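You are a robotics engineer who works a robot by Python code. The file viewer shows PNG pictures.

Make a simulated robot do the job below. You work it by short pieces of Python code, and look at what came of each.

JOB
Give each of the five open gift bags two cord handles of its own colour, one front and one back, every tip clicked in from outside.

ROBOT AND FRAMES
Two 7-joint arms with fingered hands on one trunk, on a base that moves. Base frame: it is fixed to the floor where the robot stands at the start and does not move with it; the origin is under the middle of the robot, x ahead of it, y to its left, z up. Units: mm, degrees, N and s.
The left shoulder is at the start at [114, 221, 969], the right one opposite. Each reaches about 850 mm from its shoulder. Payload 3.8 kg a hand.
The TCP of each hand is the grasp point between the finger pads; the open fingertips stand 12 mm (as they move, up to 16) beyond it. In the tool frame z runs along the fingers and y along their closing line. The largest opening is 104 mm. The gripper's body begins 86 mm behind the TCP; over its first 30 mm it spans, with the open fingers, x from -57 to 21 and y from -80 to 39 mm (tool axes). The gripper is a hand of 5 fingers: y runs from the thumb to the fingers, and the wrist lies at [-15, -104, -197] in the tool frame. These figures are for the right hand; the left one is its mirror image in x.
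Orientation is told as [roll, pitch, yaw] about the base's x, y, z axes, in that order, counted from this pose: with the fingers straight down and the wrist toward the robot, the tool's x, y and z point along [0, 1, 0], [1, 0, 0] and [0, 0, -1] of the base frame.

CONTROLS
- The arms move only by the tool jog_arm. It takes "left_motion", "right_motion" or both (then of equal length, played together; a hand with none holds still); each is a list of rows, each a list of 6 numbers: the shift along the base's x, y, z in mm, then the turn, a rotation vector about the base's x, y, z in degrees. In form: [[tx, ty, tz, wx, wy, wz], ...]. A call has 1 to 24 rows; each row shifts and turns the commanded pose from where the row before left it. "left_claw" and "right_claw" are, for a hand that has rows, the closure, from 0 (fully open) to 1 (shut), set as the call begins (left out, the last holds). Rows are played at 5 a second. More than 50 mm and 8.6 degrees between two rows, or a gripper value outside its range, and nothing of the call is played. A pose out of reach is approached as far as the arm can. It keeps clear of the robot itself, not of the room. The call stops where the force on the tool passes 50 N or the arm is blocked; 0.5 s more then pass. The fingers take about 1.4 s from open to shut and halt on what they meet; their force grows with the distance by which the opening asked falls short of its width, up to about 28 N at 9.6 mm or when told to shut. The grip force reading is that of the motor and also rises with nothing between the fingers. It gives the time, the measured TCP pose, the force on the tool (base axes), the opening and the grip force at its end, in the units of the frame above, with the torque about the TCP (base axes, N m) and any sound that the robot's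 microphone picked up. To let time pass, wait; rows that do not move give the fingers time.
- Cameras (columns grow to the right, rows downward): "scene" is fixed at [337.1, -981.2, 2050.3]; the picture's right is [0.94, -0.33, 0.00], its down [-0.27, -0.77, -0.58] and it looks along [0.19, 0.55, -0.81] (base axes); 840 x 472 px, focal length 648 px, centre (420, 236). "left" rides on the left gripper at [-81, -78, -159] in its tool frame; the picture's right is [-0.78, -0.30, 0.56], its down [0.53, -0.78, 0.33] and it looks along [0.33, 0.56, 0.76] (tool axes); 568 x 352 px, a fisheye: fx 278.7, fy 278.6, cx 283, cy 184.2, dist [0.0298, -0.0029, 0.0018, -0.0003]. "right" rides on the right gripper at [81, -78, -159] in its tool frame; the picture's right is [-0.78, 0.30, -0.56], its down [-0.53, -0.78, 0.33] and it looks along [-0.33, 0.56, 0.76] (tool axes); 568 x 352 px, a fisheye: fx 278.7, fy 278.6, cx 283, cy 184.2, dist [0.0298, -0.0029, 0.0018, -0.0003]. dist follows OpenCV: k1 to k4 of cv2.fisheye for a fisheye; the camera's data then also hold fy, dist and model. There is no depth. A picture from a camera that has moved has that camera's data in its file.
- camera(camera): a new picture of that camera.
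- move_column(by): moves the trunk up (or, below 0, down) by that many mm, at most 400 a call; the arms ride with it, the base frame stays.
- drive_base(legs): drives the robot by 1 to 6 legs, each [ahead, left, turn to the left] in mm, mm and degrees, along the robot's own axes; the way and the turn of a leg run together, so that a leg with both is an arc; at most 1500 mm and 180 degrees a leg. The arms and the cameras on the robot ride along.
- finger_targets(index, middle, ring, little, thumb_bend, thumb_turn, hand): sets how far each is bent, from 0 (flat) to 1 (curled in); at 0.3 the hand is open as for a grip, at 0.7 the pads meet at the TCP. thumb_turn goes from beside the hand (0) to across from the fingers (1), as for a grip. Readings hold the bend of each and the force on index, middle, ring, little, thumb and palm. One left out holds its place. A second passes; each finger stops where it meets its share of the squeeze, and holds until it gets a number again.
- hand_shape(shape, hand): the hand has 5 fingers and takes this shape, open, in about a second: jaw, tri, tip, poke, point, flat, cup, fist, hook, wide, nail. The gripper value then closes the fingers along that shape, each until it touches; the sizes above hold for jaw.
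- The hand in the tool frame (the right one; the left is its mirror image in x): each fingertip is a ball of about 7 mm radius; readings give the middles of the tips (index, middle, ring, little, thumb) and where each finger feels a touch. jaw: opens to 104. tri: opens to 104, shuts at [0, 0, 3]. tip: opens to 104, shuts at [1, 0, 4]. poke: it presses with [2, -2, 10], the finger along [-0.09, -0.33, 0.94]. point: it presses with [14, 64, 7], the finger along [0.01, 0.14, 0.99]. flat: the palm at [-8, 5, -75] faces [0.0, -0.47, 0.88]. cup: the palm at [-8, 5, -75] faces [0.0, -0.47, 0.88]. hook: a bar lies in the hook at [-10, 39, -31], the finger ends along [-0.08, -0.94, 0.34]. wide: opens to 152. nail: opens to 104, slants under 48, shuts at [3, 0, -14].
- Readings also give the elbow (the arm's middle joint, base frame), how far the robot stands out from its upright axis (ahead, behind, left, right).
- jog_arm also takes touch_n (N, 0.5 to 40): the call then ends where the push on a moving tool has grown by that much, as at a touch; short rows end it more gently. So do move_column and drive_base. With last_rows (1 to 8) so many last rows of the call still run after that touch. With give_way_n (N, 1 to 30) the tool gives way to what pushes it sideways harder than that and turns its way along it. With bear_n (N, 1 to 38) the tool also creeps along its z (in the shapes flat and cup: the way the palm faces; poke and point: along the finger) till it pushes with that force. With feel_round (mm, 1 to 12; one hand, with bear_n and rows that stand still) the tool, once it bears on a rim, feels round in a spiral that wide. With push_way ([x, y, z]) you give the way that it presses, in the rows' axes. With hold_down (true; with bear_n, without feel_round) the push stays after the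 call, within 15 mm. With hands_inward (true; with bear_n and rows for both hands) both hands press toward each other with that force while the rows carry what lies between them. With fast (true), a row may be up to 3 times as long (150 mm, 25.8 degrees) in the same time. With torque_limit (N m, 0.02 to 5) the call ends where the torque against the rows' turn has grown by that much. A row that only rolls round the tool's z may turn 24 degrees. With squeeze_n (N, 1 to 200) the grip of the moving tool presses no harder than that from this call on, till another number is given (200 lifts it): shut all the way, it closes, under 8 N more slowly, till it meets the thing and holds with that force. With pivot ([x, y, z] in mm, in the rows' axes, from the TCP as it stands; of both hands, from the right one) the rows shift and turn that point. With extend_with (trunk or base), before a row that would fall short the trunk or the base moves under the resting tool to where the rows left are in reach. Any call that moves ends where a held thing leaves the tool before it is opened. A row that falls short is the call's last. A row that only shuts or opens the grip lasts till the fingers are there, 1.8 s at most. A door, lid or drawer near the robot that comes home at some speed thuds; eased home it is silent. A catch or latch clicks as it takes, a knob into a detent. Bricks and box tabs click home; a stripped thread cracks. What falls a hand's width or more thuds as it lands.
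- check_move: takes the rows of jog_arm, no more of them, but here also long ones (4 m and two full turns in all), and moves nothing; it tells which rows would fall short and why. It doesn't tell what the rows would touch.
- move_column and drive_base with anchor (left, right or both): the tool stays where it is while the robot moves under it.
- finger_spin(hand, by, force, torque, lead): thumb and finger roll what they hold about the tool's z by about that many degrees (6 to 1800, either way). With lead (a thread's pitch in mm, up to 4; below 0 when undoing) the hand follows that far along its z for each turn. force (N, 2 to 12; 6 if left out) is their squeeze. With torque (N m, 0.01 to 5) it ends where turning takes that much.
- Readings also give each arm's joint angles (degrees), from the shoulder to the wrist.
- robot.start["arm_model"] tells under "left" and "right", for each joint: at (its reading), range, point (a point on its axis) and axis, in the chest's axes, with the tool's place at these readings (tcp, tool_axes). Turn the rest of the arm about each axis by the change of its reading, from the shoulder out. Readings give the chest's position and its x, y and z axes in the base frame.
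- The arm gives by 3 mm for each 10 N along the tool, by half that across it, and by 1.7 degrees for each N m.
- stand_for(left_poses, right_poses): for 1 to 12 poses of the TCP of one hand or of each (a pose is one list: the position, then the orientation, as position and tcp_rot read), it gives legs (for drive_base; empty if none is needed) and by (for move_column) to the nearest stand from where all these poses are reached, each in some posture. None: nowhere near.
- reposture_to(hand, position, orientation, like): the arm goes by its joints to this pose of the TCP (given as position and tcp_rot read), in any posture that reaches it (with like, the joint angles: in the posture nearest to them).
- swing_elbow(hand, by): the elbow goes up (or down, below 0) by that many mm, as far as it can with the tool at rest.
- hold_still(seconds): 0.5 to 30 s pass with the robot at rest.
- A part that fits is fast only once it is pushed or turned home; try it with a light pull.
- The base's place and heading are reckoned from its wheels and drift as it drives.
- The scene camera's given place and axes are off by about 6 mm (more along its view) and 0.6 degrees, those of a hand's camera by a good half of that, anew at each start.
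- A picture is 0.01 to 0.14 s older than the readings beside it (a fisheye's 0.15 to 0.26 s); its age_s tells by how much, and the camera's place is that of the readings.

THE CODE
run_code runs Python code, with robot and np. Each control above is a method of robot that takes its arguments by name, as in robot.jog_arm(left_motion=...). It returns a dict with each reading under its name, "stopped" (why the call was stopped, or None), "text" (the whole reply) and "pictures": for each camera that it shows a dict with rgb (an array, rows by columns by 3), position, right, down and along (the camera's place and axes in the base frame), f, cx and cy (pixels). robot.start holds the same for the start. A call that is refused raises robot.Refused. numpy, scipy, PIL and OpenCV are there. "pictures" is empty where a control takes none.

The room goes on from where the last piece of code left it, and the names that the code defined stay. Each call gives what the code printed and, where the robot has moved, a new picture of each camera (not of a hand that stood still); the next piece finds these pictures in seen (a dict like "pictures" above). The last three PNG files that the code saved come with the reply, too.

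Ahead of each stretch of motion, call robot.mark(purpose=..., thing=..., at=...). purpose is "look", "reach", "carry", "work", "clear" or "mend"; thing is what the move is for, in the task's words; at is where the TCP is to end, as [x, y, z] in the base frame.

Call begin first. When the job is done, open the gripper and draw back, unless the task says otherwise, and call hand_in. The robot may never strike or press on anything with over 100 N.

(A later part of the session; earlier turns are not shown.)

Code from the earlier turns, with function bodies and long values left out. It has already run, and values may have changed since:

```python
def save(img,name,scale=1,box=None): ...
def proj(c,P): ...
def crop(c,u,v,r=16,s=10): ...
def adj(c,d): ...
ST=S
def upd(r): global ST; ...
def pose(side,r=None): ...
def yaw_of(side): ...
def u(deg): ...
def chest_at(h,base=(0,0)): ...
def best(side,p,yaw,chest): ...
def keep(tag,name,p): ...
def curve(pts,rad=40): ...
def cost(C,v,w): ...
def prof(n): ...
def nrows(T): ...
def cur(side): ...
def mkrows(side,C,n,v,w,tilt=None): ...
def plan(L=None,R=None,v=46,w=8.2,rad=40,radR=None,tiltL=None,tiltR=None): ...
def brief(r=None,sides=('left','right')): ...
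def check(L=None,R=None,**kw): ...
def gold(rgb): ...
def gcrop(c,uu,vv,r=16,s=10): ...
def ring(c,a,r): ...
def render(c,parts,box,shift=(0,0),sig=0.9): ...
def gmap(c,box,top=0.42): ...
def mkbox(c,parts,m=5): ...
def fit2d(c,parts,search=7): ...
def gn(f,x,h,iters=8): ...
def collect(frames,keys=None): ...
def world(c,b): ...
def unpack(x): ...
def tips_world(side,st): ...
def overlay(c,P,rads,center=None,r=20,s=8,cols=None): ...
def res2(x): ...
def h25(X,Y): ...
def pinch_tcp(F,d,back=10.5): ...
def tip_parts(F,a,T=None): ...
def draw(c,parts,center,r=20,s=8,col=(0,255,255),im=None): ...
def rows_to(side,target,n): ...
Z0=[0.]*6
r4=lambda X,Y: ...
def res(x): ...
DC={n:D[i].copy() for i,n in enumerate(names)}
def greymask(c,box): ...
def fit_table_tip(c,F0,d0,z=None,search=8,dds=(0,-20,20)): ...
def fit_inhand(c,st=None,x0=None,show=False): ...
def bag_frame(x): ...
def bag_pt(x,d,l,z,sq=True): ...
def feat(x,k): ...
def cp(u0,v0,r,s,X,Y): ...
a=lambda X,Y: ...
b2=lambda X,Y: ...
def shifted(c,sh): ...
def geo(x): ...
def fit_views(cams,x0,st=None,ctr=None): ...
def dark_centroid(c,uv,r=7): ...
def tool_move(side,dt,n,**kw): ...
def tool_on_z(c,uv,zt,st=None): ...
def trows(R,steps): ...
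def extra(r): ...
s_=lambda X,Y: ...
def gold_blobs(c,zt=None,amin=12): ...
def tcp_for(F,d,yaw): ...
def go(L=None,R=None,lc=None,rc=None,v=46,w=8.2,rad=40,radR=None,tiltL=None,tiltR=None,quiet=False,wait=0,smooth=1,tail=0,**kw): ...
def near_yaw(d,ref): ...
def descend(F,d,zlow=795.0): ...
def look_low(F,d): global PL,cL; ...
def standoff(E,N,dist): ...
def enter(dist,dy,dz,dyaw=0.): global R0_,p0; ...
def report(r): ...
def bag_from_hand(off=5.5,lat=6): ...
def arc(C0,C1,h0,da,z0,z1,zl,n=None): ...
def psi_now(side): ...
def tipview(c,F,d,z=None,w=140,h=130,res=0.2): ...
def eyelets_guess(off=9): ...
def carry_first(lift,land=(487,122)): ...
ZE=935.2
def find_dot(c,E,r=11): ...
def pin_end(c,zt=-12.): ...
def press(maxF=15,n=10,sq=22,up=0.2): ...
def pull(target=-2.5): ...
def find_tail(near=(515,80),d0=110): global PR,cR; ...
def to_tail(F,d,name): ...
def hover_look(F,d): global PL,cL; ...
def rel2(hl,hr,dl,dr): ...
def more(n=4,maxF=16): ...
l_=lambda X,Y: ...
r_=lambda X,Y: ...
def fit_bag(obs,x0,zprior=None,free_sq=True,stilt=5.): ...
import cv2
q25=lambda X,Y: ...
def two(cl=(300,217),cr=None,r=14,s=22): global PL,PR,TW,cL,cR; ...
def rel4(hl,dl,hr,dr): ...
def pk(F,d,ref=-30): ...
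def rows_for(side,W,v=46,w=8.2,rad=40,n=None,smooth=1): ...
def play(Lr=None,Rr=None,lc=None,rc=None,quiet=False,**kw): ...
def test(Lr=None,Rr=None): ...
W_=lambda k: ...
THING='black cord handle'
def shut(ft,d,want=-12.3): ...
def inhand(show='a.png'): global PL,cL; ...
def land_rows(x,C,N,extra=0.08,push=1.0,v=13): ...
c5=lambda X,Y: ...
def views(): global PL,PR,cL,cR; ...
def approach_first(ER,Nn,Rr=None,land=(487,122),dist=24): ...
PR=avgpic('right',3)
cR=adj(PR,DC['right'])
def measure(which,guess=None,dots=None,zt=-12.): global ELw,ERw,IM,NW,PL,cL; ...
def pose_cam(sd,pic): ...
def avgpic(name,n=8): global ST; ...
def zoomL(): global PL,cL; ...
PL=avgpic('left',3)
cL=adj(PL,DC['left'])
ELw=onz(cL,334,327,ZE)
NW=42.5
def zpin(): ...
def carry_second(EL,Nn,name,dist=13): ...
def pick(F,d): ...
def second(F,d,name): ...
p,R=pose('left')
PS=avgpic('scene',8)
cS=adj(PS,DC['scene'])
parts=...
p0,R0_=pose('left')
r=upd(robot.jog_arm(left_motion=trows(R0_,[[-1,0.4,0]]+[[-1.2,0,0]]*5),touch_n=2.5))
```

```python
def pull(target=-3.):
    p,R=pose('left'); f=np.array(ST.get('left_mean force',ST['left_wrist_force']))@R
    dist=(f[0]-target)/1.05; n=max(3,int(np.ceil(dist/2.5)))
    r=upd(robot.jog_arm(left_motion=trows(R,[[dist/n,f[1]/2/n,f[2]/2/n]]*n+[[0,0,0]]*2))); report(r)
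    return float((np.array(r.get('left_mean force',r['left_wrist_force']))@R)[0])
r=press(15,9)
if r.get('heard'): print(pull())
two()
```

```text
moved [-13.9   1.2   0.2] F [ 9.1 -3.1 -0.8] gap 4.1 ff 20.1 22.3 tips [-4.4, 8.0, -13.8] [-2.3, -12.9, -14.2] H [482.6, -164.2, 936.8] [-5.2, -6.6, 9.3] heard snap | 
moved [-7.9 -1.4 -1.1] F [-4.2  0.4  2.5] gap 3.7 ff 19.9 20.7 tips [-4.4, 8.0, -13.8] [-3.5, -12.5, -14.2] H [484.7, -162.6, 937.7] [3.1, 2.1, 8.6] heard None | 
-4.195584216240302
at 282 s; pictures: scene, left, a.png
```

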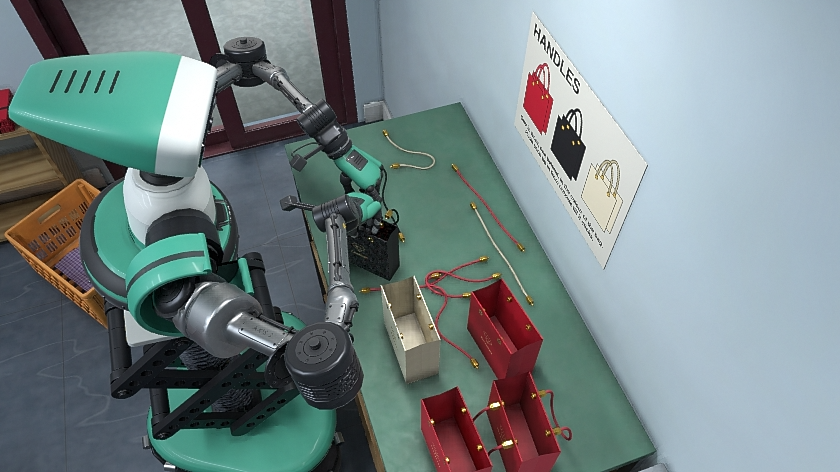

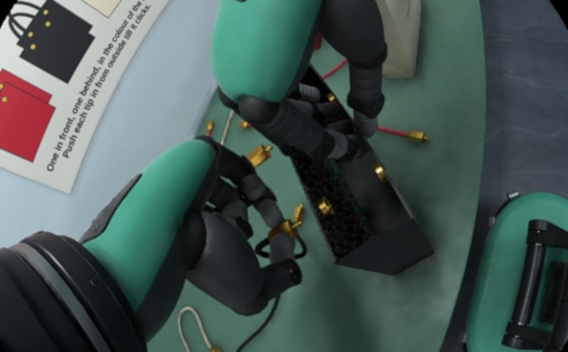

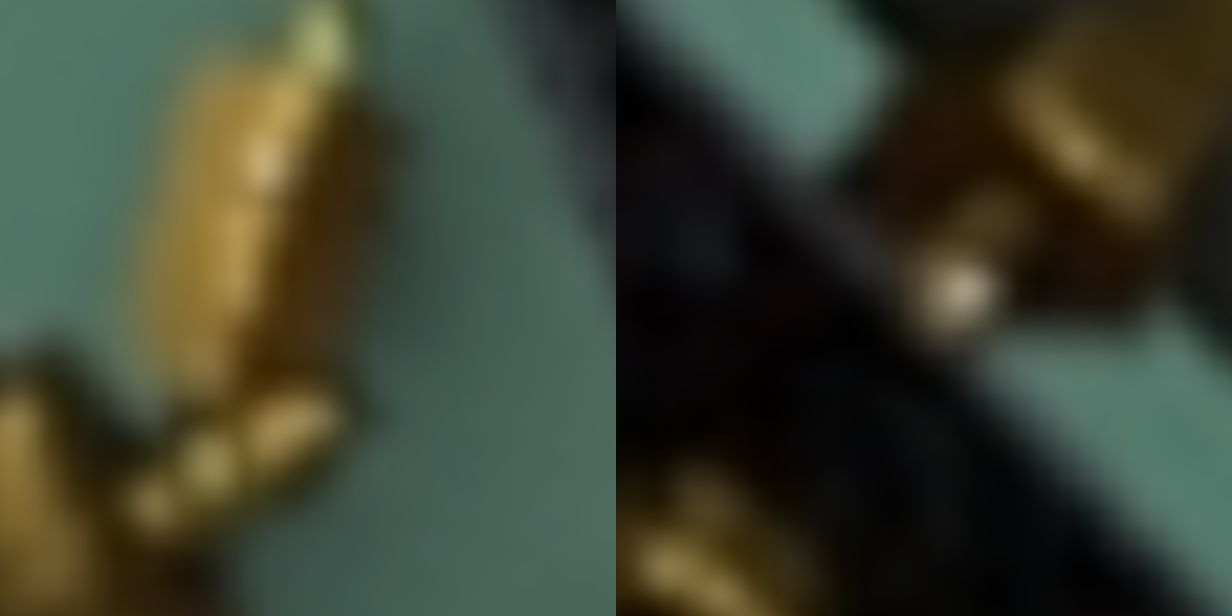

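```python
from scipy.optimize import minimize
def bagfit(c=None,x0=None,sq=0.68,show='b.png',free=False):
    """fit the held bag's outline in the right camera; returns x for feat()"""
    global PR,cR
    if c is None: PR=avgpic('right',3); cR=adj(PR,DC['right']); c=cR
    a=c['rgb'].astype(np.float32); G=cv2.GaussianBlur(np.clip((a[...,1]-a[...,0])/(a[...,1]+a[...,0]+30),0,0.16)/0.16,(0,0),0.8)
    h=cur('right'); s_=np.linspace(0.04,0.96,24)[:,None]
    def mkx(v):
        x=np.array([0,0,0,h[3]-v[0],v[1],v[2],sq]); _,n,lv,up=bag_frame(x); x[:3]=h[:3]-n*v[5]-lv*v[3]+up*v[4]; return x
    E=[('hl','hlb'),('hlb','hrb'),('hrb','hr'),('wl','hl')]
    def score(v,d):
        x=mkx(v); P={k:feat(x,k) for k in('hl','hlb','hrb','hr','wl')}; ce=proj(c,(P['hl']+P['hrb'])/2); t=0
        for (i,j),w in zip(E,(1,1,0.7,0.4)):
            uv=proj(c,P[i]*(1-s_)+P[j]*s_); e=np.gradient(uv,axis=0); n=np.stack([e[:,1],-e[:,0]],1); n/=np.linalg.norm(n,axis=1)[:,None]; n*=np.sign(((uv-ce)*n).sum(1).mean())
            g=lambda q:cv2.remap(G,q[:,0:1].astype(np.float32),q[:,1:2].astype(np.float32),cv2.INTER_LINEAR).ravel()
            t+=w*(g(uv+d*n)-g(uv-d*n)).mean()
        return -t+0.02*(((v[3]-5)/6)**2+((v[4]-12)/6)**2+(v[5]/(12 if free else 2.5))**2+(v[2]/8)**2)
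    res_=[]
    for t0 in(-3,3,9,15,21):
        v=np.array([12,t0,0,5,12,0.])
        for d in(7,3,1.5):
            o=minimize(score,v,args=(d,),method='Nelder-Mead',options=dict(initial_simplex=v+np.vstack([np.zeros(6),np.eye(6)*d*0.6]),maxfev=260,xatol=0.1,fatol=1e-3)); v=o.x
        res_.append((o.fun,v))
    f,v=min(res_,key=lambda t:t[0]); x=mkx(v); print('bag: off %.1f tilt %.1f roll %.1f lat %.1f depth %.1f n %.1f score %.2f'%(*v,-f),'mid-rim',x[:3].round(1),'N',x[3].round(1))
    if show:
        im=cv2.resize(c['rgb'][60:352,90:420],None,fx=2,fy=2,interpolation=cv2.INTER_CUBIC)
        for i,j in E: cv2.polylines(im,[np.round((proj(c,feat(x,i)*(1-s_)+feat(x,j)*s_)-[90,60]+0.25)*2).astype(np.int32)],False,(0,255,255),1)
        save(im,show)
    return x
x=bagfit()
F1,d1=find_tail(near=(583,140),d0=125)
def leave_to(F,d,ref,via=None,v=40):
    yaw=near_yaw(d,ref); t=tcp_for(F,d,yaw); h=t-5*u(d); c0=cur('left'); n=u(c0[3]+90); P=c0[:3]
    a_=P+6*n+[0,0,22]; b_=P+45*n+6*u(c0[3]+180)+[0,0,42]; m=(b_+h)/2+15*n
    return W_(2)+rows_for('left',[[*a_,c0[3]],[*b_,c0[3]+np.clip(yaw-c0[3],-8,8)]]+(via or [[m[0],m[1],925,(c0[3]+yaw)/2]])+[[h[0],h[1],826,yaw]],rad=[15,30]+[50]*len(via or [0]),v=v)
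Lr=leave_to(F1,d1,-150)
def centre(x): return x[:3]*[1,1,0]+34.75*u(x[3])
C0=centre(x); cr=cur('right'); print(C0)
Wa=arc(C0,np.array([503,-133,0.]),cr,97,cr[2],cr[2]+26,cr[2]+26)[:-1]
Rr=W_(5)+rows_for('right',Wa,rad=12,w=8); print(len(Lr),len(Rr),test(Lr,Rr),np.round(Wa[-1],1))
```

```text
bag: off 13.9 tilt -2.2 roll 1.0 lat 6.2 depth 10.0 n 0.8 score 0.83 mid-rim [ 487.7 -168.7  948.6] N 41.4
tail [578.9 148.  806. ] 149.8 0.97
[ 513.74821248 -145.76882363    0.        ]
13 19 (19, 'every row is in reach') [ 523.9 -160.1  964.7  152.2]
at 282 s; pictures: scene, b.png
```

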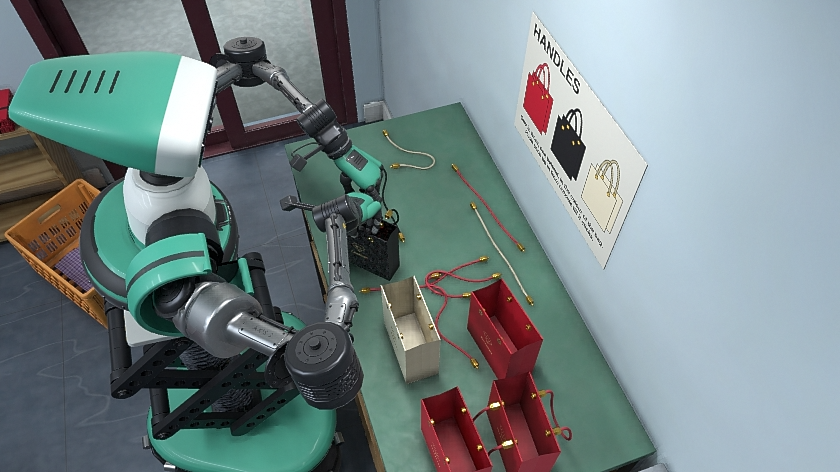

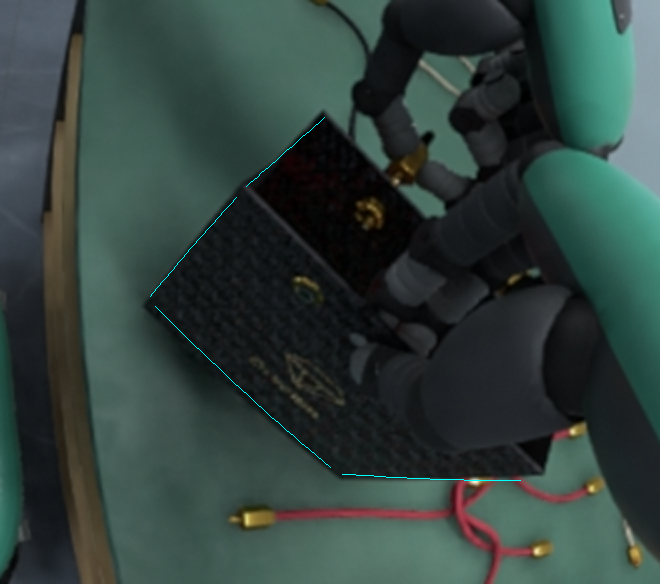

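```python
Wa=arc(C0,np.array([503,-133,0.])+20*u(138),cr,97,cr[2],cr[2]+26,cr[2]+26)[:-1]
Rr=W_(5)+rows_for('right',Wa,rad=12,w=8); print(test(Lr,Rr))
robot.mark(purpose='work',thing='black gift bag',at=[float(a) for a in Wa[-1][:3]])
r=play(Lr,Rr,lc=0.78); F1,d1=hover_look(F1,d1); x=bagfit()
```

```text
(19, 'every row is in reach')
t 287.2 stopped: None | sound: []
  left [595.0, 139.0, 827.6] [0.2, 0.0, -120.0] F [0.2, 0.5, -0.3] gap 22.4 grip 0.1 ff [0.0, 0.0, 0.0, 0.1, 0.0, 0.1] q [68, 54, -63, 80, 109, -93, -97] elb [347, 319, 1043]
  right [508.9, -145.3, 959.3] [-0.2, 0.3, 152.1] F [-0.4, 0.3, -1.1] gap 0.1 grip 25.4 ff [15.4, 2.6, 4.2, 0.0, 22.0, 0.1] q [107, 30, -95, 95, 133, -87, -90] elb [435, -462, 1165]
hover [579.3 141.8 806. ] 148.6 0.98
bag: off 10.1 tilt 6.7 roll -0.6 lat 6.4 depth 10.9 n -0.6 score 0.97 mid-rim [ 511.8 -141.7  970.4] N 142.1
at 287 s; pictures: scene, right, left, a.png, b.png
```

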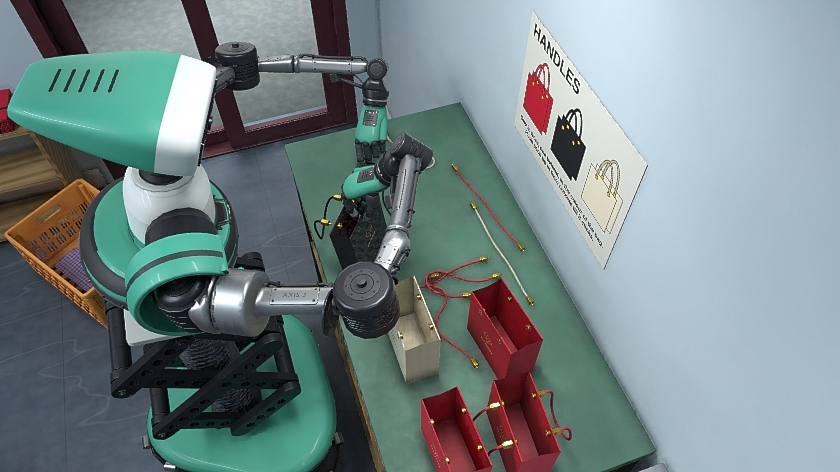

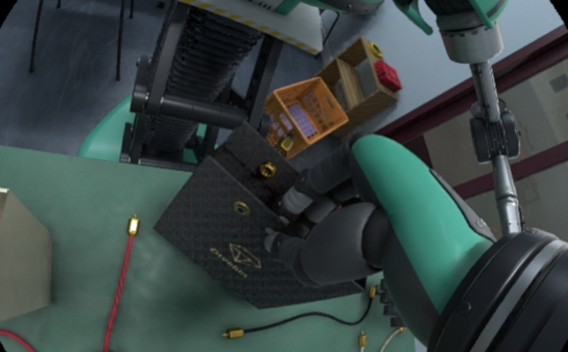

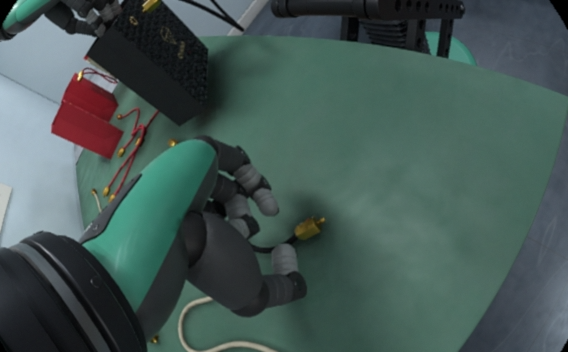

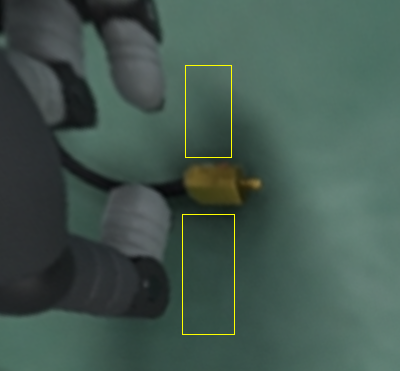

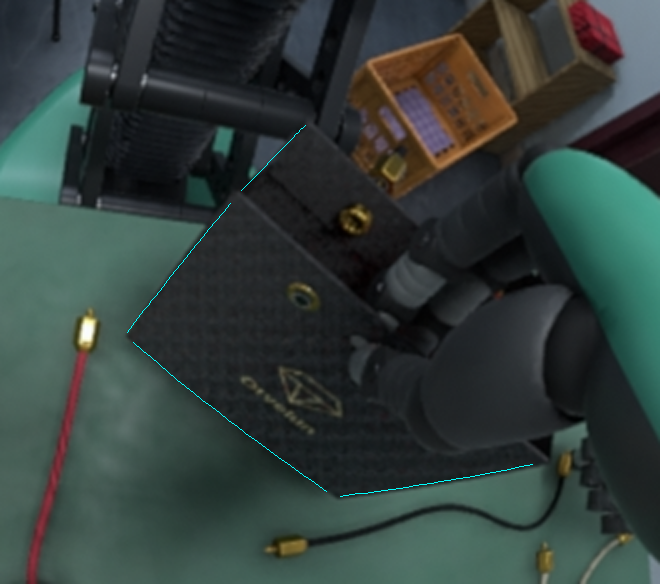

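```python
def set_down(x,C,N,push=3,name='gift bag',extra=0.25):
    Wl=land_rows(x,C,N,extra=extra,push=push); Rr=rows_for('right',Wl,v=11,rad=5)
    robot.mark(purpose='carry',thing=name,at=[float(a) for a in Wl[-1][:3]])
    r=play(Rr=Rr,quiet=True); print('down',r['right_position'],r['right_wrist_force']); return r
def regrip_rows(C,N2,zg=941.,zl=992.):
    cr=cur('right'); t=np.array([C[0],C[1],0])-34.75*u(N2)+5*u(N2+90); y2=N2+11; da=y2-cr[3]
    return W_(3)+rows_for('right',[[cr[0],cr[1],zl,cr[3]+0.03*da],[t[0],t[1],zl,y2-0.03*da],[t[0],t[1],zg,y2]],rad=20,v=30),[float(t[0]),float(t[1]),zg]
BAG='black gift bag'
r=set_down(x,(503,-130),142,name=BAG); x=bagfit(show=None); Cm=centre(x); print(Cm)
Rr,at=regrip_rows(Cm,x[3]-180); print(test(None,Rr),at)
if abs(x[4])<3.5 and 'every row' in test(None,Rr)[1]:
    robot.mark(purpose='reach',thing=BAG,at=at)
    r=play(Rr=Rr,rc=0.68); x=bagfit(sq=1,free=True)
```

```text
grip in bag [ -0.6   6.4 -10.9] wlb path [ 508.9 -145.1  959.5  152.1] [ 526.9 -156.8  939.1  152.1]
down [526.6, -156.2, 939.4] [0.5, 0.3, 2.4]
bag: off 9.8 tilt 3.1 roll 0.4 lat 6.0 depth 11.8 n -0.8 score 0.85 mid-rim [ 528.3 -151.3  951.2] N 142.3
[ 500.8103898  -130.10293487    0.        ]
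(28, 'every row is in reach') [476.36253349981246, -104.90641085572554, 941.0]
t 296.2 stopped: None | sound: []
  right [476.5, -104.9, 938.6] [0.0, 0.1, -26.6] F [0.1, -0.2, -1.3] gap 34.8 grip 0.0 ff [0.0, 0.0, 0.1, 0.1, 0.0, 0.0] q [140, 7, -114, 125, 89, -82, 138] elb [402, -351, 1310]
bag: off 10.7 tilt -1.9 roll 0.1 lat 11.6 depth 10.8 n -3.5 score 0.87 mid-rim [ 471.7 -115.2  950. ] N -37.3
at 296 s; pictures: scene, right, b.png
```

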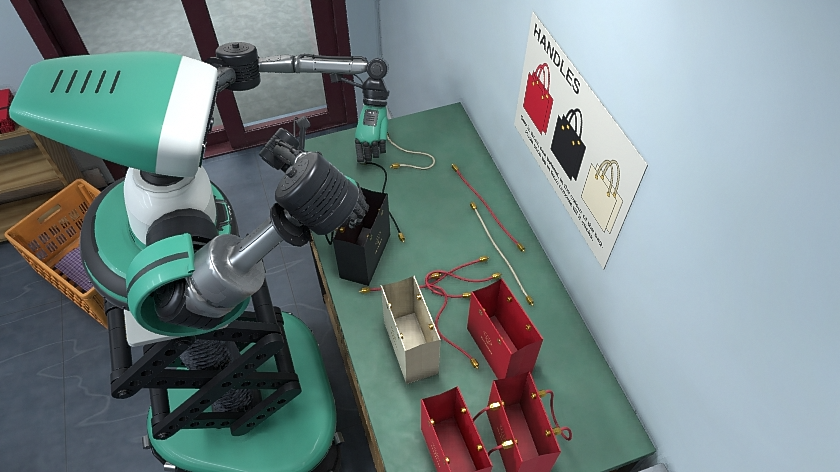

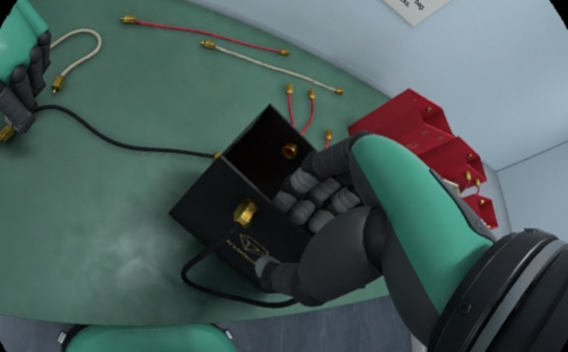

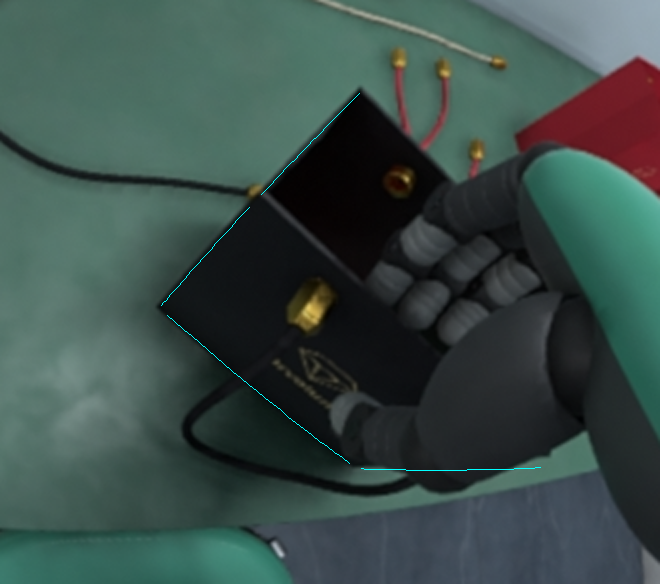

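```python
def close_holder(x,name,lat_m=7.3,depth=9.5):
    h=cur('right'); _,n,lv,up=bag_frame(x); t=x[:3]+lv*lat_m-[0,0,depth]; d=t-h[:3]; d-=0.5*(d@n)*n; d[2]=np.clip(d[2],-4,4)
    robot.mark(purpose='reach',thing=name,at=[float(a) for a in h[:3]+d])
    r=play(Rr=[[*(d*0.7),0,0,0],[*(d*0.3),0,0,0]],rc=1,squeeze_n=26,quiet=True)
    if r['right_finger forces'][4]<15: r=play(Rr=[Z0],rc=1,quiet=True)
    print('holder',d.round(1),r['right_position'],r['right_finger forces'],r.get('right_touch')); return r['right_finger forces'][4]>15
def lift2():
    r=upd(robot.jog_arm(left_motion=[[0,0,8,0,0,0]]*2)); ff=r['left_finger forces']; print('lift',r['left_finger_gap'],ff[0],ff[4],r['stopped'])
    return min(ff[0],ff[4])>2 and r['left_finger_gap']>5.5 and not r['stopped']
okR=close_holder(x,BAG)
t=tcp_for(F1,d1,near_yaw(d1,-120)); robot.mark(purpose='reach',thing=THING,at=[float(t[0]),float(t[1]),792.5])
okL=pick(F1,d1)
if okR and okL:
    robot.mark(purpose='carry',thing='black cord handle and black gift bag',at=[487.,122.,1050.])
    if lift2():
        cl=cur('left'); cr=cur('right'); C0=centre(x)
        Lr=rows_for('left',[[cl[0],cl[1]-3,880,cl[3]+4],[560,110,1115,-60],[497,125,1115,-35],[487,122,1050,-35]],rad=[50,40,40],smooth=4)
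        Wa=arc(C0,np.array([520,-136,0.])+16*u(44),cr,54.5-cr[3],cr[2],cr[2]+24,cr[2]+24)[:-1]
        Rr=rows_for('right',Wa,rad=12,w=8); T=test(Lr,Rr); print(T)
        if 'every row' in T[1]: r=play(Lr,Rr); x=bagfit(); pe=inhand()
```

```text
holder [-1.4 -4.4  1.4] [474.8, -109.0, 941.6] [1.6, 0.1, 0.1, 0.0, 1.5, 0.0] [[6.8, 1.2, 4.6], None, None, None, [-0.9, -3.7, 3.2]]
t 300.1 stopped: None | sound: []
  left [589.0, 136.8, 792.5] [0.0, -0.1, -121.5] F [-0.1, 1.3, 3.4] gap 23.2 grip 0.0 ff [2.1, 0.0, 0.0, 0.0, 0.8, 0.1] q [66, 52, -63, 79, 107, -92, -100] elb [343, 318, 1027]
[0.24, -0.2, 1.77]
tip [578.2 142.4 806.9] 149.0 q 0.98 face in tool [-13.6   0.2 -13.4] dyaw 0.6
shut: gap 10.1 ff 6.2 3.8 [[-3.5, 8.6, -10.8], None, None, None, [-3.1, -7.9, -13.3]]
at 302 s; pictures: scene, right, left, a.png
```

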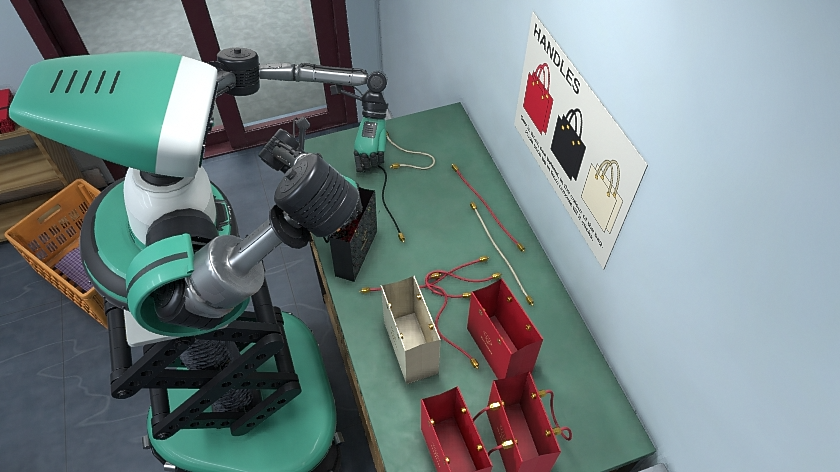

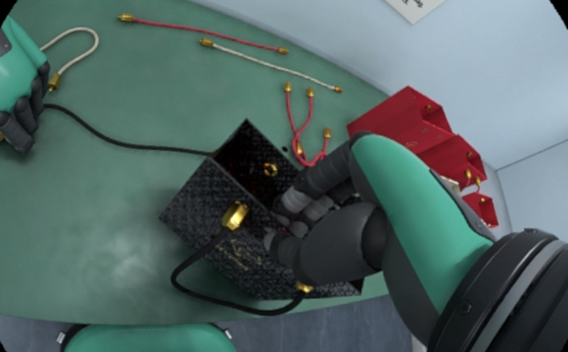

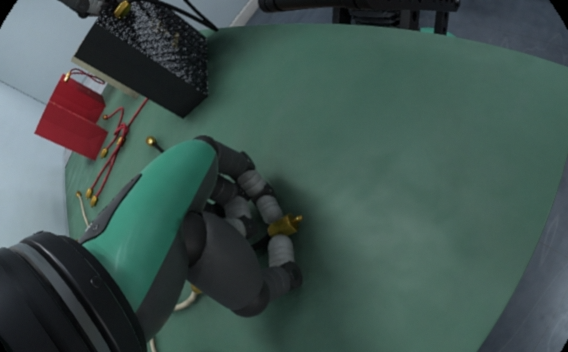

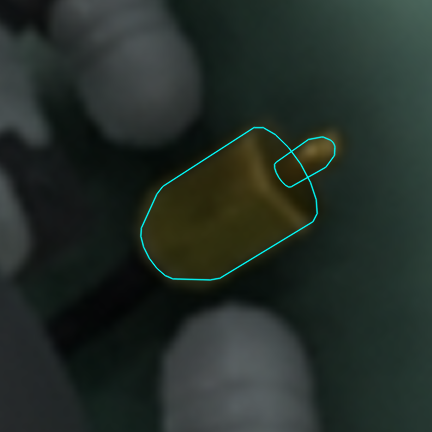

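```python
print(ST['right_finger forces'],ST.get('right_touch'))
robot.mark(purpose='carry',thing='black cord handle and black gift bag',at=[487.,122.,1050.])
if ST['right_finger forces'][4]>15 and lift2():
    cl=cur('left'); cr=cur('right'); C0=centre(x)
    Lr=rows_for('left',[[cl[0],cl[1]-3,880,cl[3]+4],[560,110,1115,-60],[497,125,1115,-35],[487,122,1050,-35]],rad=[50,40,40],smooth=4)
    Wa=arc(C0,np.array([520,-136,0.])+16*u(44),cr,54.5-cr[3],cr[2],cr[2]+24,cr[2]+24)[:-1]
    Rr=rows_for('right',Wa,rad=12,w=8); T=test(Lr,Rr); print(T)
    if 'every row' in T[1]: r=play(Lr,Rr); x=bagfit(); pe=inhand()
```

```text
[13.2, 5.0, 3.1, 0.0, 21.6, 0.0] [[7.2, 1.7, 4.5], [-9.0, -0.3, 2.1], [-26.6, -3.8, -0.3], None, [0.1, -1.7, 2.0]]
lift 8.0 3.4 3.7 None
(17, 'every row is in reach')
t 306.2 stopped: None | sound: []
  left [487.6, 122.6, 1052.2] [0.1, 0.1, -35.0] F [0.9, 0.8, -0.7] gap 7.5 grip 5.1 ff [3.8, 0.1, 0.1, 0.1, 4.1, 0.0] q [83, 97, -48, 137, 104, -69, 10] elb [168, 395, 1152]
  right [502.1, -143.5, 965.4] [0.0, -0.3, 54.2] F [0.5, 0.3, -0.2] gap 0.0 grip 25.5 ff [14.7, 4.3, 2.5, 0.0, 21.8, 0.1] q [138, 47, -122, 134, 87, -39, 35] elb [349, -535, 1256]
bag: off 11.7 tilt 6.5 roll -0.2 lat 7.3 depth 10.3 n -0.4 score 0.90 mid-rim [ 507.9 -148.1  976.1] N 42.5
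pin end [-22.2  -3.1 -12. ]
at 308 s; pictures: scene, right, left, b.png, a.png
```

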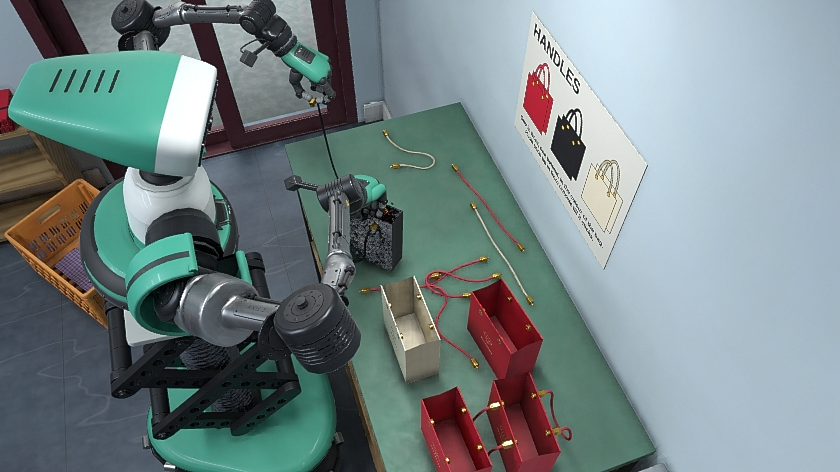

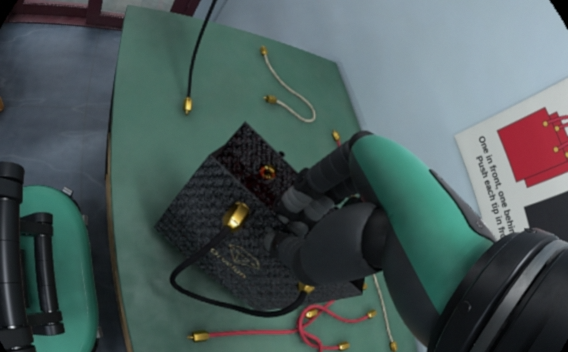

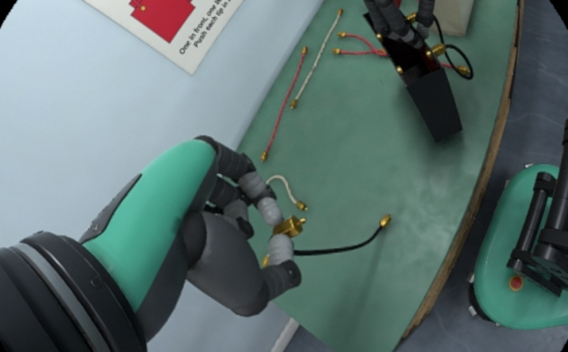

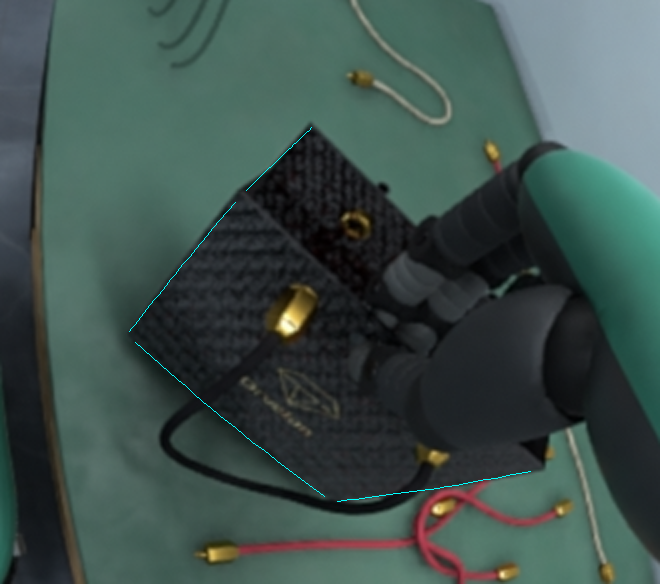

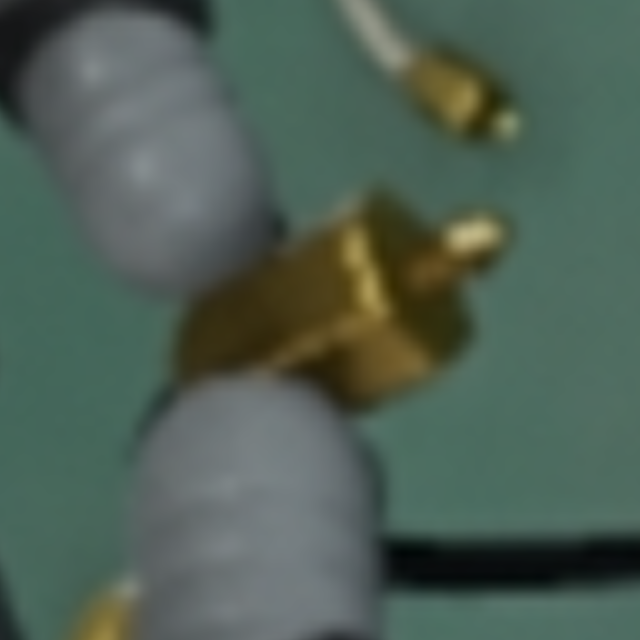

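```python
def hold(F=9):
    r=upd(robot.jog_arm(right_motion=[Z0]*2,bear_n=F,hold_down=True)); print('hold',r['right_position'],r['right_wrist_force'])
def eyelets(x):
    y=np.array(x,float); y[6]=1; y[4]=y[5]=0; a,b=feat(y,'dot_r'),feat(y,'dot_l'); a[2]=b[2]=ZE; s=3.3*u(y[3]+90); return a+s,b+s,y[3]
def scene_tip():
    global PS,cS
    PS=avgpic('scene',10); cS=adj(PS,DC['scene'])
    xb,parts,e=fit_views([cL,cS],[-14,-2,-10,0,0]); F_,a_=geo(xb); print('tip in tool',np.round(xb,1),round(e,1),'pin end',(F_+6.6*a_).round(1),'touch z',zpin()); return F_+6.6*a_
r=set_down(x,(524,-135),43,name=BAG,extra=0.6); hold(); x=bagfit()
if abs(x[4])<3.5:
    G_=eyelets(x); print(G_)
    if approach_first(G_[0],G_[2],dist=14): off=measure('R',G_,zt=zpin()); pe=scene_tip()
```

```text
grip in bag [ -0.4   7.3 -10.3] wlb path [ 512.1 -134.9  960.    54.7] [ 493.4 -153.6  939.7   54.7]
down [493.7, -154.0, 941.2] [-0.5, -0.4, 2.1]
hold [493.4, -154.0, 940.8] [0.4, -1.1, 6.9]
bag: off 10.6 tilt 0.1 roll 1.1 lat 7.7 depth 12.7 n -0.5 score 0.79 mid-rim [ 498.2 -160.5  952.4] N 44.1
(array([ 570.16347555, -134.86803881,  935.2       ]), array([521.44435823, -84.60425852, 935.2       ]), np.float64(44.10595175718591))
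t 312.9 stopped: None | sound: []
  left [597.2, -113.0, 921.8] [-0.2, 0.0, -45.5] F [-1.3, 0.8, -0.3] gap 7.6 grip 5.3 ff [4.6, 0.0, 0.0, 0.1, 4.4, 0.0] q [79, 40, -70, 115, 63, -69, 27] elb [406, 268, 1052]
[[-3.0, 4.9, -9.8], None, None, None, [-3.3, -7.4, -8.7]]
dots q 0.31 0.33 spacing 70.0 N 44.1 [ 570.3 -134.2  935.2] [521.6 -83.9 935.2]
pin end [-21.3  -0.7  -8.9] hole [-34.1  -2.4 -11.6] offset [-12.8  -1.7  -2.7]
tip in tool [-14.   -0.3  -8.2   2.6  -1.1] 16.7 pin end [-20.6  -0.   -8. ] touch z -8.95
at 314 s; pictures: scene, right, left, b.png, a.png
```

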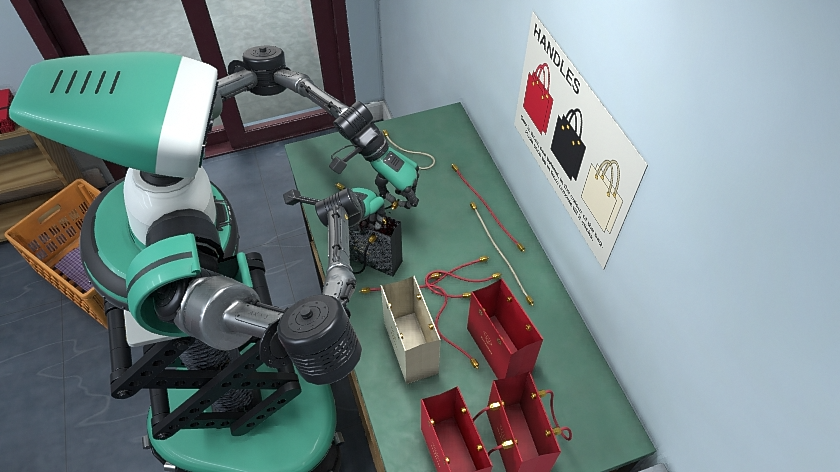

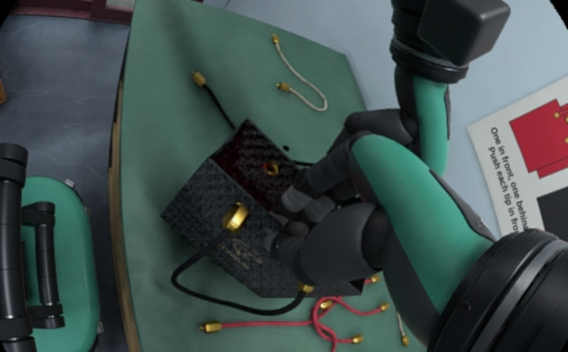

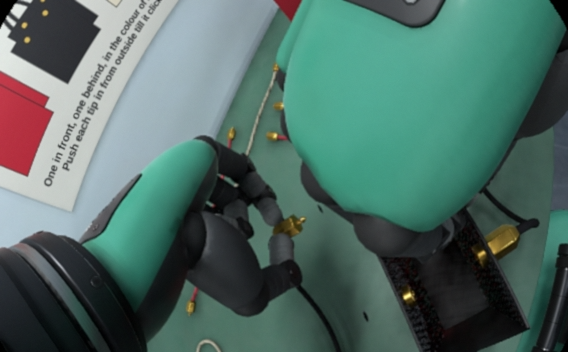

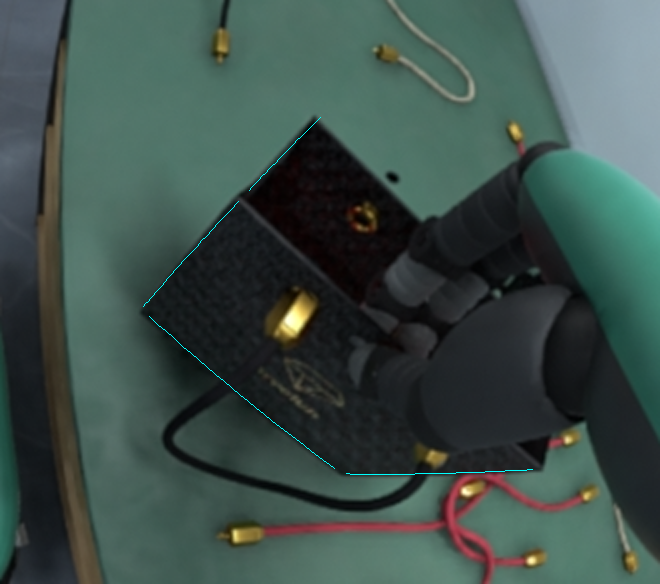

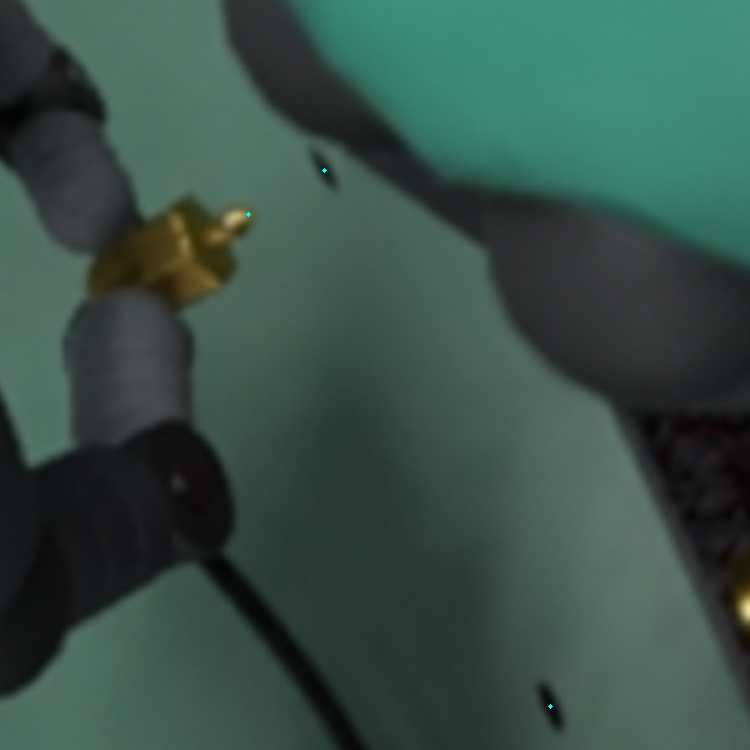

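```python
def feel():
    p,R=pose('left'); t0=ST['clock']
    r=upd(robot.jog_arm(left_motion=[Z0]*3,left_claw=1,squeeze_n=22,bear_n=13,feel_round=3,push_way=[float(a) for a in -R[:,0]])); report(r); print(round(r['clock']-t0,1),extra(r)[0]); return r
def scene_zoom(name='b.png'):
    global PS,cS
    PS=avgpic('scene',12); cS=adj(PS,DC['scene']); p,R=pose('left'); uv=np.round(proj(cS,p+R@np.array([-17,-1,-10]))).astype(int); save(crop(PS,*uv,12,20),name)
robot.mark(purpose='work',thing=THING,at=[float(a) for a in pose('left')[0]+pose('left')[1]@(off+[-6,0,0])])
r=enter(-off[0],off[1],off[2]-0.3); zoomL(); scene_zoom()
```

```text
moved [-13.3  -0.   -3.3] F [ 1.7 -0.  -0.5] gap 7.5 ff 4.5 4.3 tips [-3.3, 10.1, -14.0] [-3.5, -13.1, -15.1] H [492.8, -155.6, 940.0] [-0.7, -1.1, 7.2] heard None | stopped in row 6 (left
true moved [-13.3   0.9  -3.6]
at 316 s; pictures: scene, left, a.png, b.png
```

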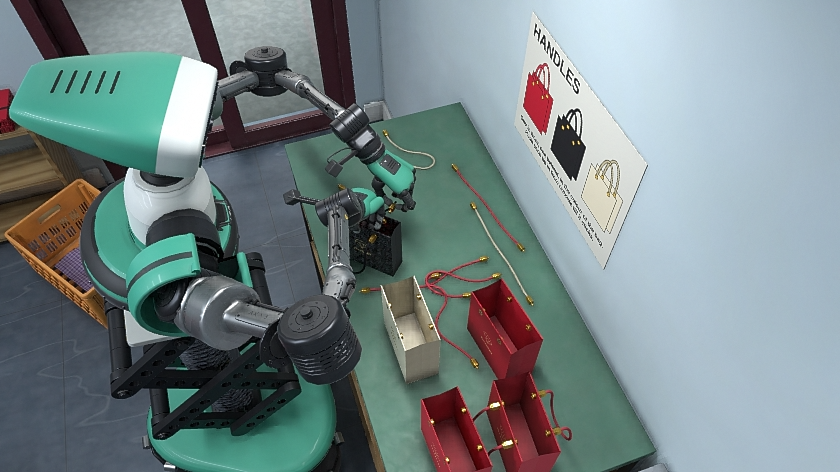

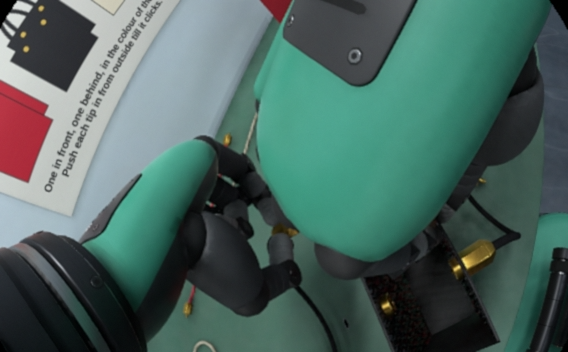

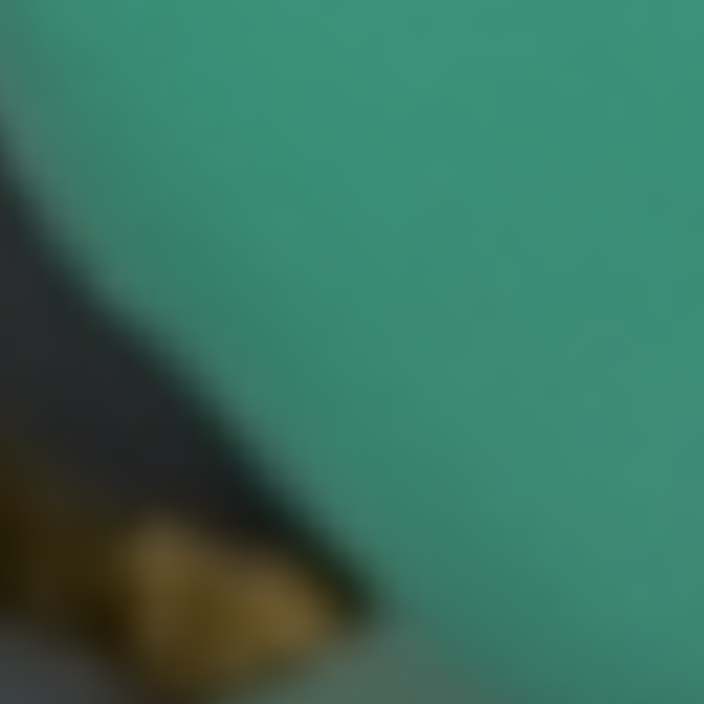

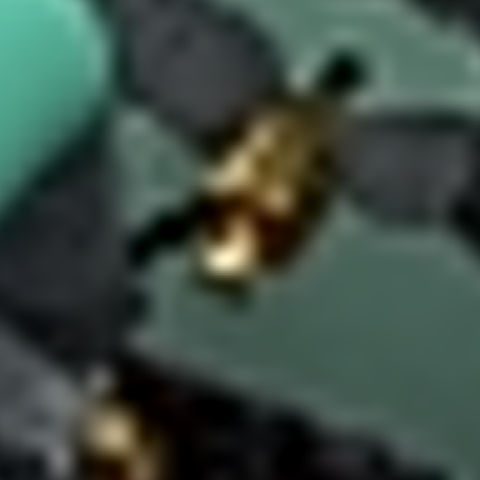

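```python
def via_left_dot(dz):
    """where the right hole now lies in the tool, from the left dot; dz: commanded tool-z step since measure"""
    p,R=pose('left'); dl,q=find_dot(cL,ELw,7); e0=(ELw-p0)@R0_; e1=tool_on_z(cL,dl,e0[2]-dz)
    er=(ERw-p0)@R0_+e1-e0; print('left dot',dl.round(1),round(q,2),'step by the dot',(e0-e1).round(1),'right hole in tool',er.round(1)); return er
er=via_left_dot(off[2]-0.3); save(crop(PL,345,322,16,14),'a.png')
```

```text
left dot [345.  333.8] 0.04 step by the dot [-15.7   4.7  -3. ] right hole in tool [-18.4  -7.1  -8.6]
at 316 s; pictures: a.png
```

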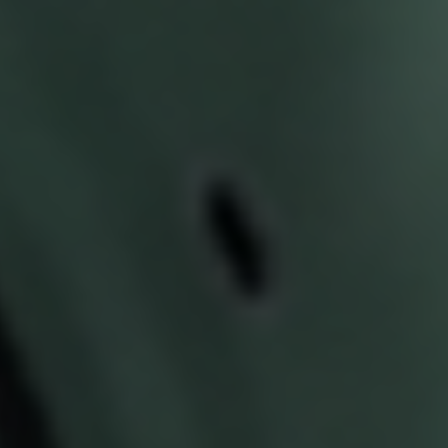

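```python
def find_dot(c,E,r=11):
    uv=proj(c,E); x0,y0=int(round(uv[0]))-r-8,int(round(uv[1]))-r-8; n=2*(r+8)+1
    a=c['rgb'][max(y0,0):y0+n,max(x0,0):x0+n].astype(np.float32); G=a[...,1]
    bg=cv2.morphologyEx(G,cv2.MORPH_CLOSE,np.ones((5,5),np.uint8)); w=(bg-G)/(bg+10)
    ac=cv2.morphologyEx(a,cv2.MORPH_CLOSE,np.ones((5,5),np.uint8)); w=w*(((ac[...,1]-ac[...,0])/(ac[...,1]+10))>0.06)
    gy,gx=np.mgrid[:w.shape[0],:w.shape[1]]; near=np.hypot(gx-(uv[0]-x0),gy-(uv[1]-y0))<r
    sm=cv2.GaussianBlur(w,(0,0),1.5)*near; j,i=np.unravel_index(np.argmax(sm),sm.shape)
    m=(np.hypot(gx-i,gy-j)<7)*np.clip(w-0.3*w[max(j-1,0):j+2,max(i-1,0):i+2].max(),0,None)
    return np.array([x0+(m*gx).sum()/m.sum(),y0+(m*gy).sum()/m.sum()]),float(sm.max())
er=via_left_dot(off[2]-0.3)
```

```text
left dot [345.8 323. ] 0.4 step by the dot [-12.9  -0.9  -3. ] right hole in tool [-21.2  -1.5  -8.6]
at 316 s; pictures: none, as the robot has not moved
```

```python
r=feel(); PL=avgpic('left',3); cL=adj(PL,DC['left']); print('true moved',((pose('left')[0]-p0)@R0_).round(1))
if r.get('heard'):
    print(pull()); PL=avgpic('left',3); cL=adj(PL,DC['left']); print('true moved',((pose('left')[0]-p0)@R0_).round(1),ST['left_position'],ST['left_touch'])
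    Ft,dt=find_tail(near=(520,80))
```

```text
moved [-27.9   2.8  -1.5] F [6.5 0.8 0.6] gap 4.7 ff 21.6 20.9 tips [-3.4, 8.9, -12.7] [-3.7, -11.5, -14.9] H [492.6, -154.8, 939.4] [-5.9, -3.9, 8.0] heard snap | stopped in row 3 (left
5.2 the left tool went since the first touch: [-7.6, -10.8, -1.6]
true moved [-26.7   3.2  -1.6]
moved [-23.2   3.5  -2.1] F [-1.5 -1.   0.8] gap 3.8 ff 20.8 21.4 tips [-3.0, 8.2, -13.8] [-3.8, -11.4, -13.3] H [493.4, -153.9, 939.5] [0.8, -0.5, 10.4] heard None | 
-1.4430651219137502
true moved [-21.2   3.4  -2.3] [583.54, -129.47, 925.89] [[-2.5, 4.0, -9.4], None, None, None, [-3.4, -8.2, -9.0]]
tail [508.4  71.1 806. ] 118.0 0.99
at 322 s; pictures: scene, left
```

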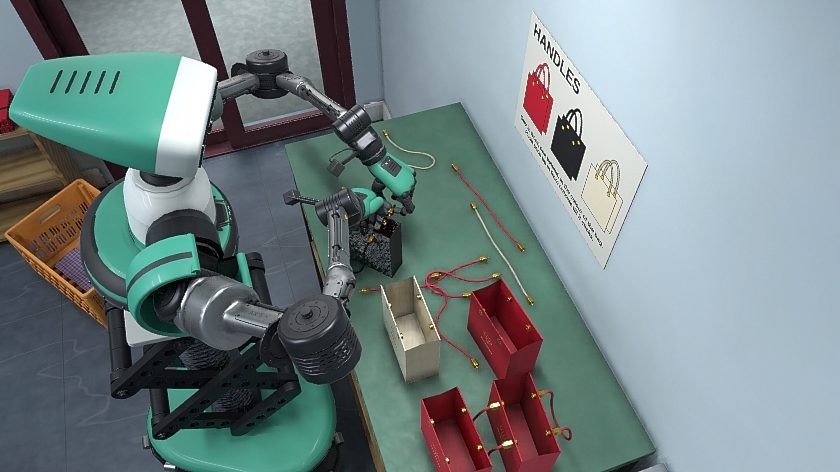

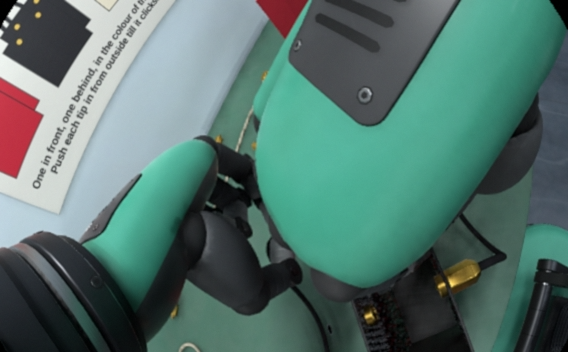

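```python
def left_hole_from_right():
    x=bagfit(show=None); G_=eyelets(x); return G_
def tail_cycle():
    global Ft,dt,ERw,ELw,NW
    Ft,dt=to_tail(Ft,dt,THING)
    ERw,ELw,NW=left_hole_from_right()
    return second(Ft,dt,THING)
off=tail_cycle()
```

```text
t 326.7 stopped: None | sound: []
  left [514.1, 56.8, 826.1] [-0.1, 0.1, -151.8] F [-0.2, 0.3, -0.2] gap 22.2 grip 0.1 ff [0.1, 0.0, 0.1, 0.0, 0.0, 0.0] q [67, 48, -66, 98, 105, -102, -103] elb [359, 302, 1025]
hover [509.3  73.2 806. ] 120.9 0.98
bag: off 13.2 tilt -0.9 roll 0.6 lat 7.5 depth 11.5 n 0.4 score 0.82 mid-rim [ 497.3 -161.2  949.9] N 41.4
t 329.2 stopped: None | sound: []
  left [515.0, 62.5, 793.7] [-0.2, 0.2, -149.5] F [-1.2, 0.3, 2.1] gap 23.6 grip 0.0 ff [2.2, 0.0, 0.0, 0.0, 0.1, 0.0] q [64, 49, -66, 95, 103, -98, -105] elb [353, 304, 1014]
[-0.23, -0.15, 1.7]
tip [509.   69.7 805.3] 121.4 q 0.99 face in tool [-11.    0.4 -13.4] dyaw 0.8
shut: gap 10.2 ff 4.3 3.6 [[-3.7, 6.6, -11.4], None, None, None, [-2.6, -7.4, -12.9]]
t 334.8 stopped: None | sound: []
  left [549.5, -65.8, 924.4] [0.2, -0.3, -48.4] F [0.9, 0.3, 0.7] gap 6.9 grip 5.1 ff [4.0, 0.0, 0.0, 0.0, 4.1, 0.1] q [72, 52, -63, 128, 66, -69, 23] elb [358, 314, 1046]
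[[-1.6, 3.5, -9.4], None, None, None, [-2.6, -7.4, -9.5]]
dot q 0.34 [525.5 -86.8 935.2] guess [524.1 -86.5 935.2]
pin end [-20.5  -1.4  -9.2] hole [-31.6   0.3  -9.9] offset [-11.1   1.7  -0.8]
at 335 s; pictures: scene, left, b.png, a.png
```

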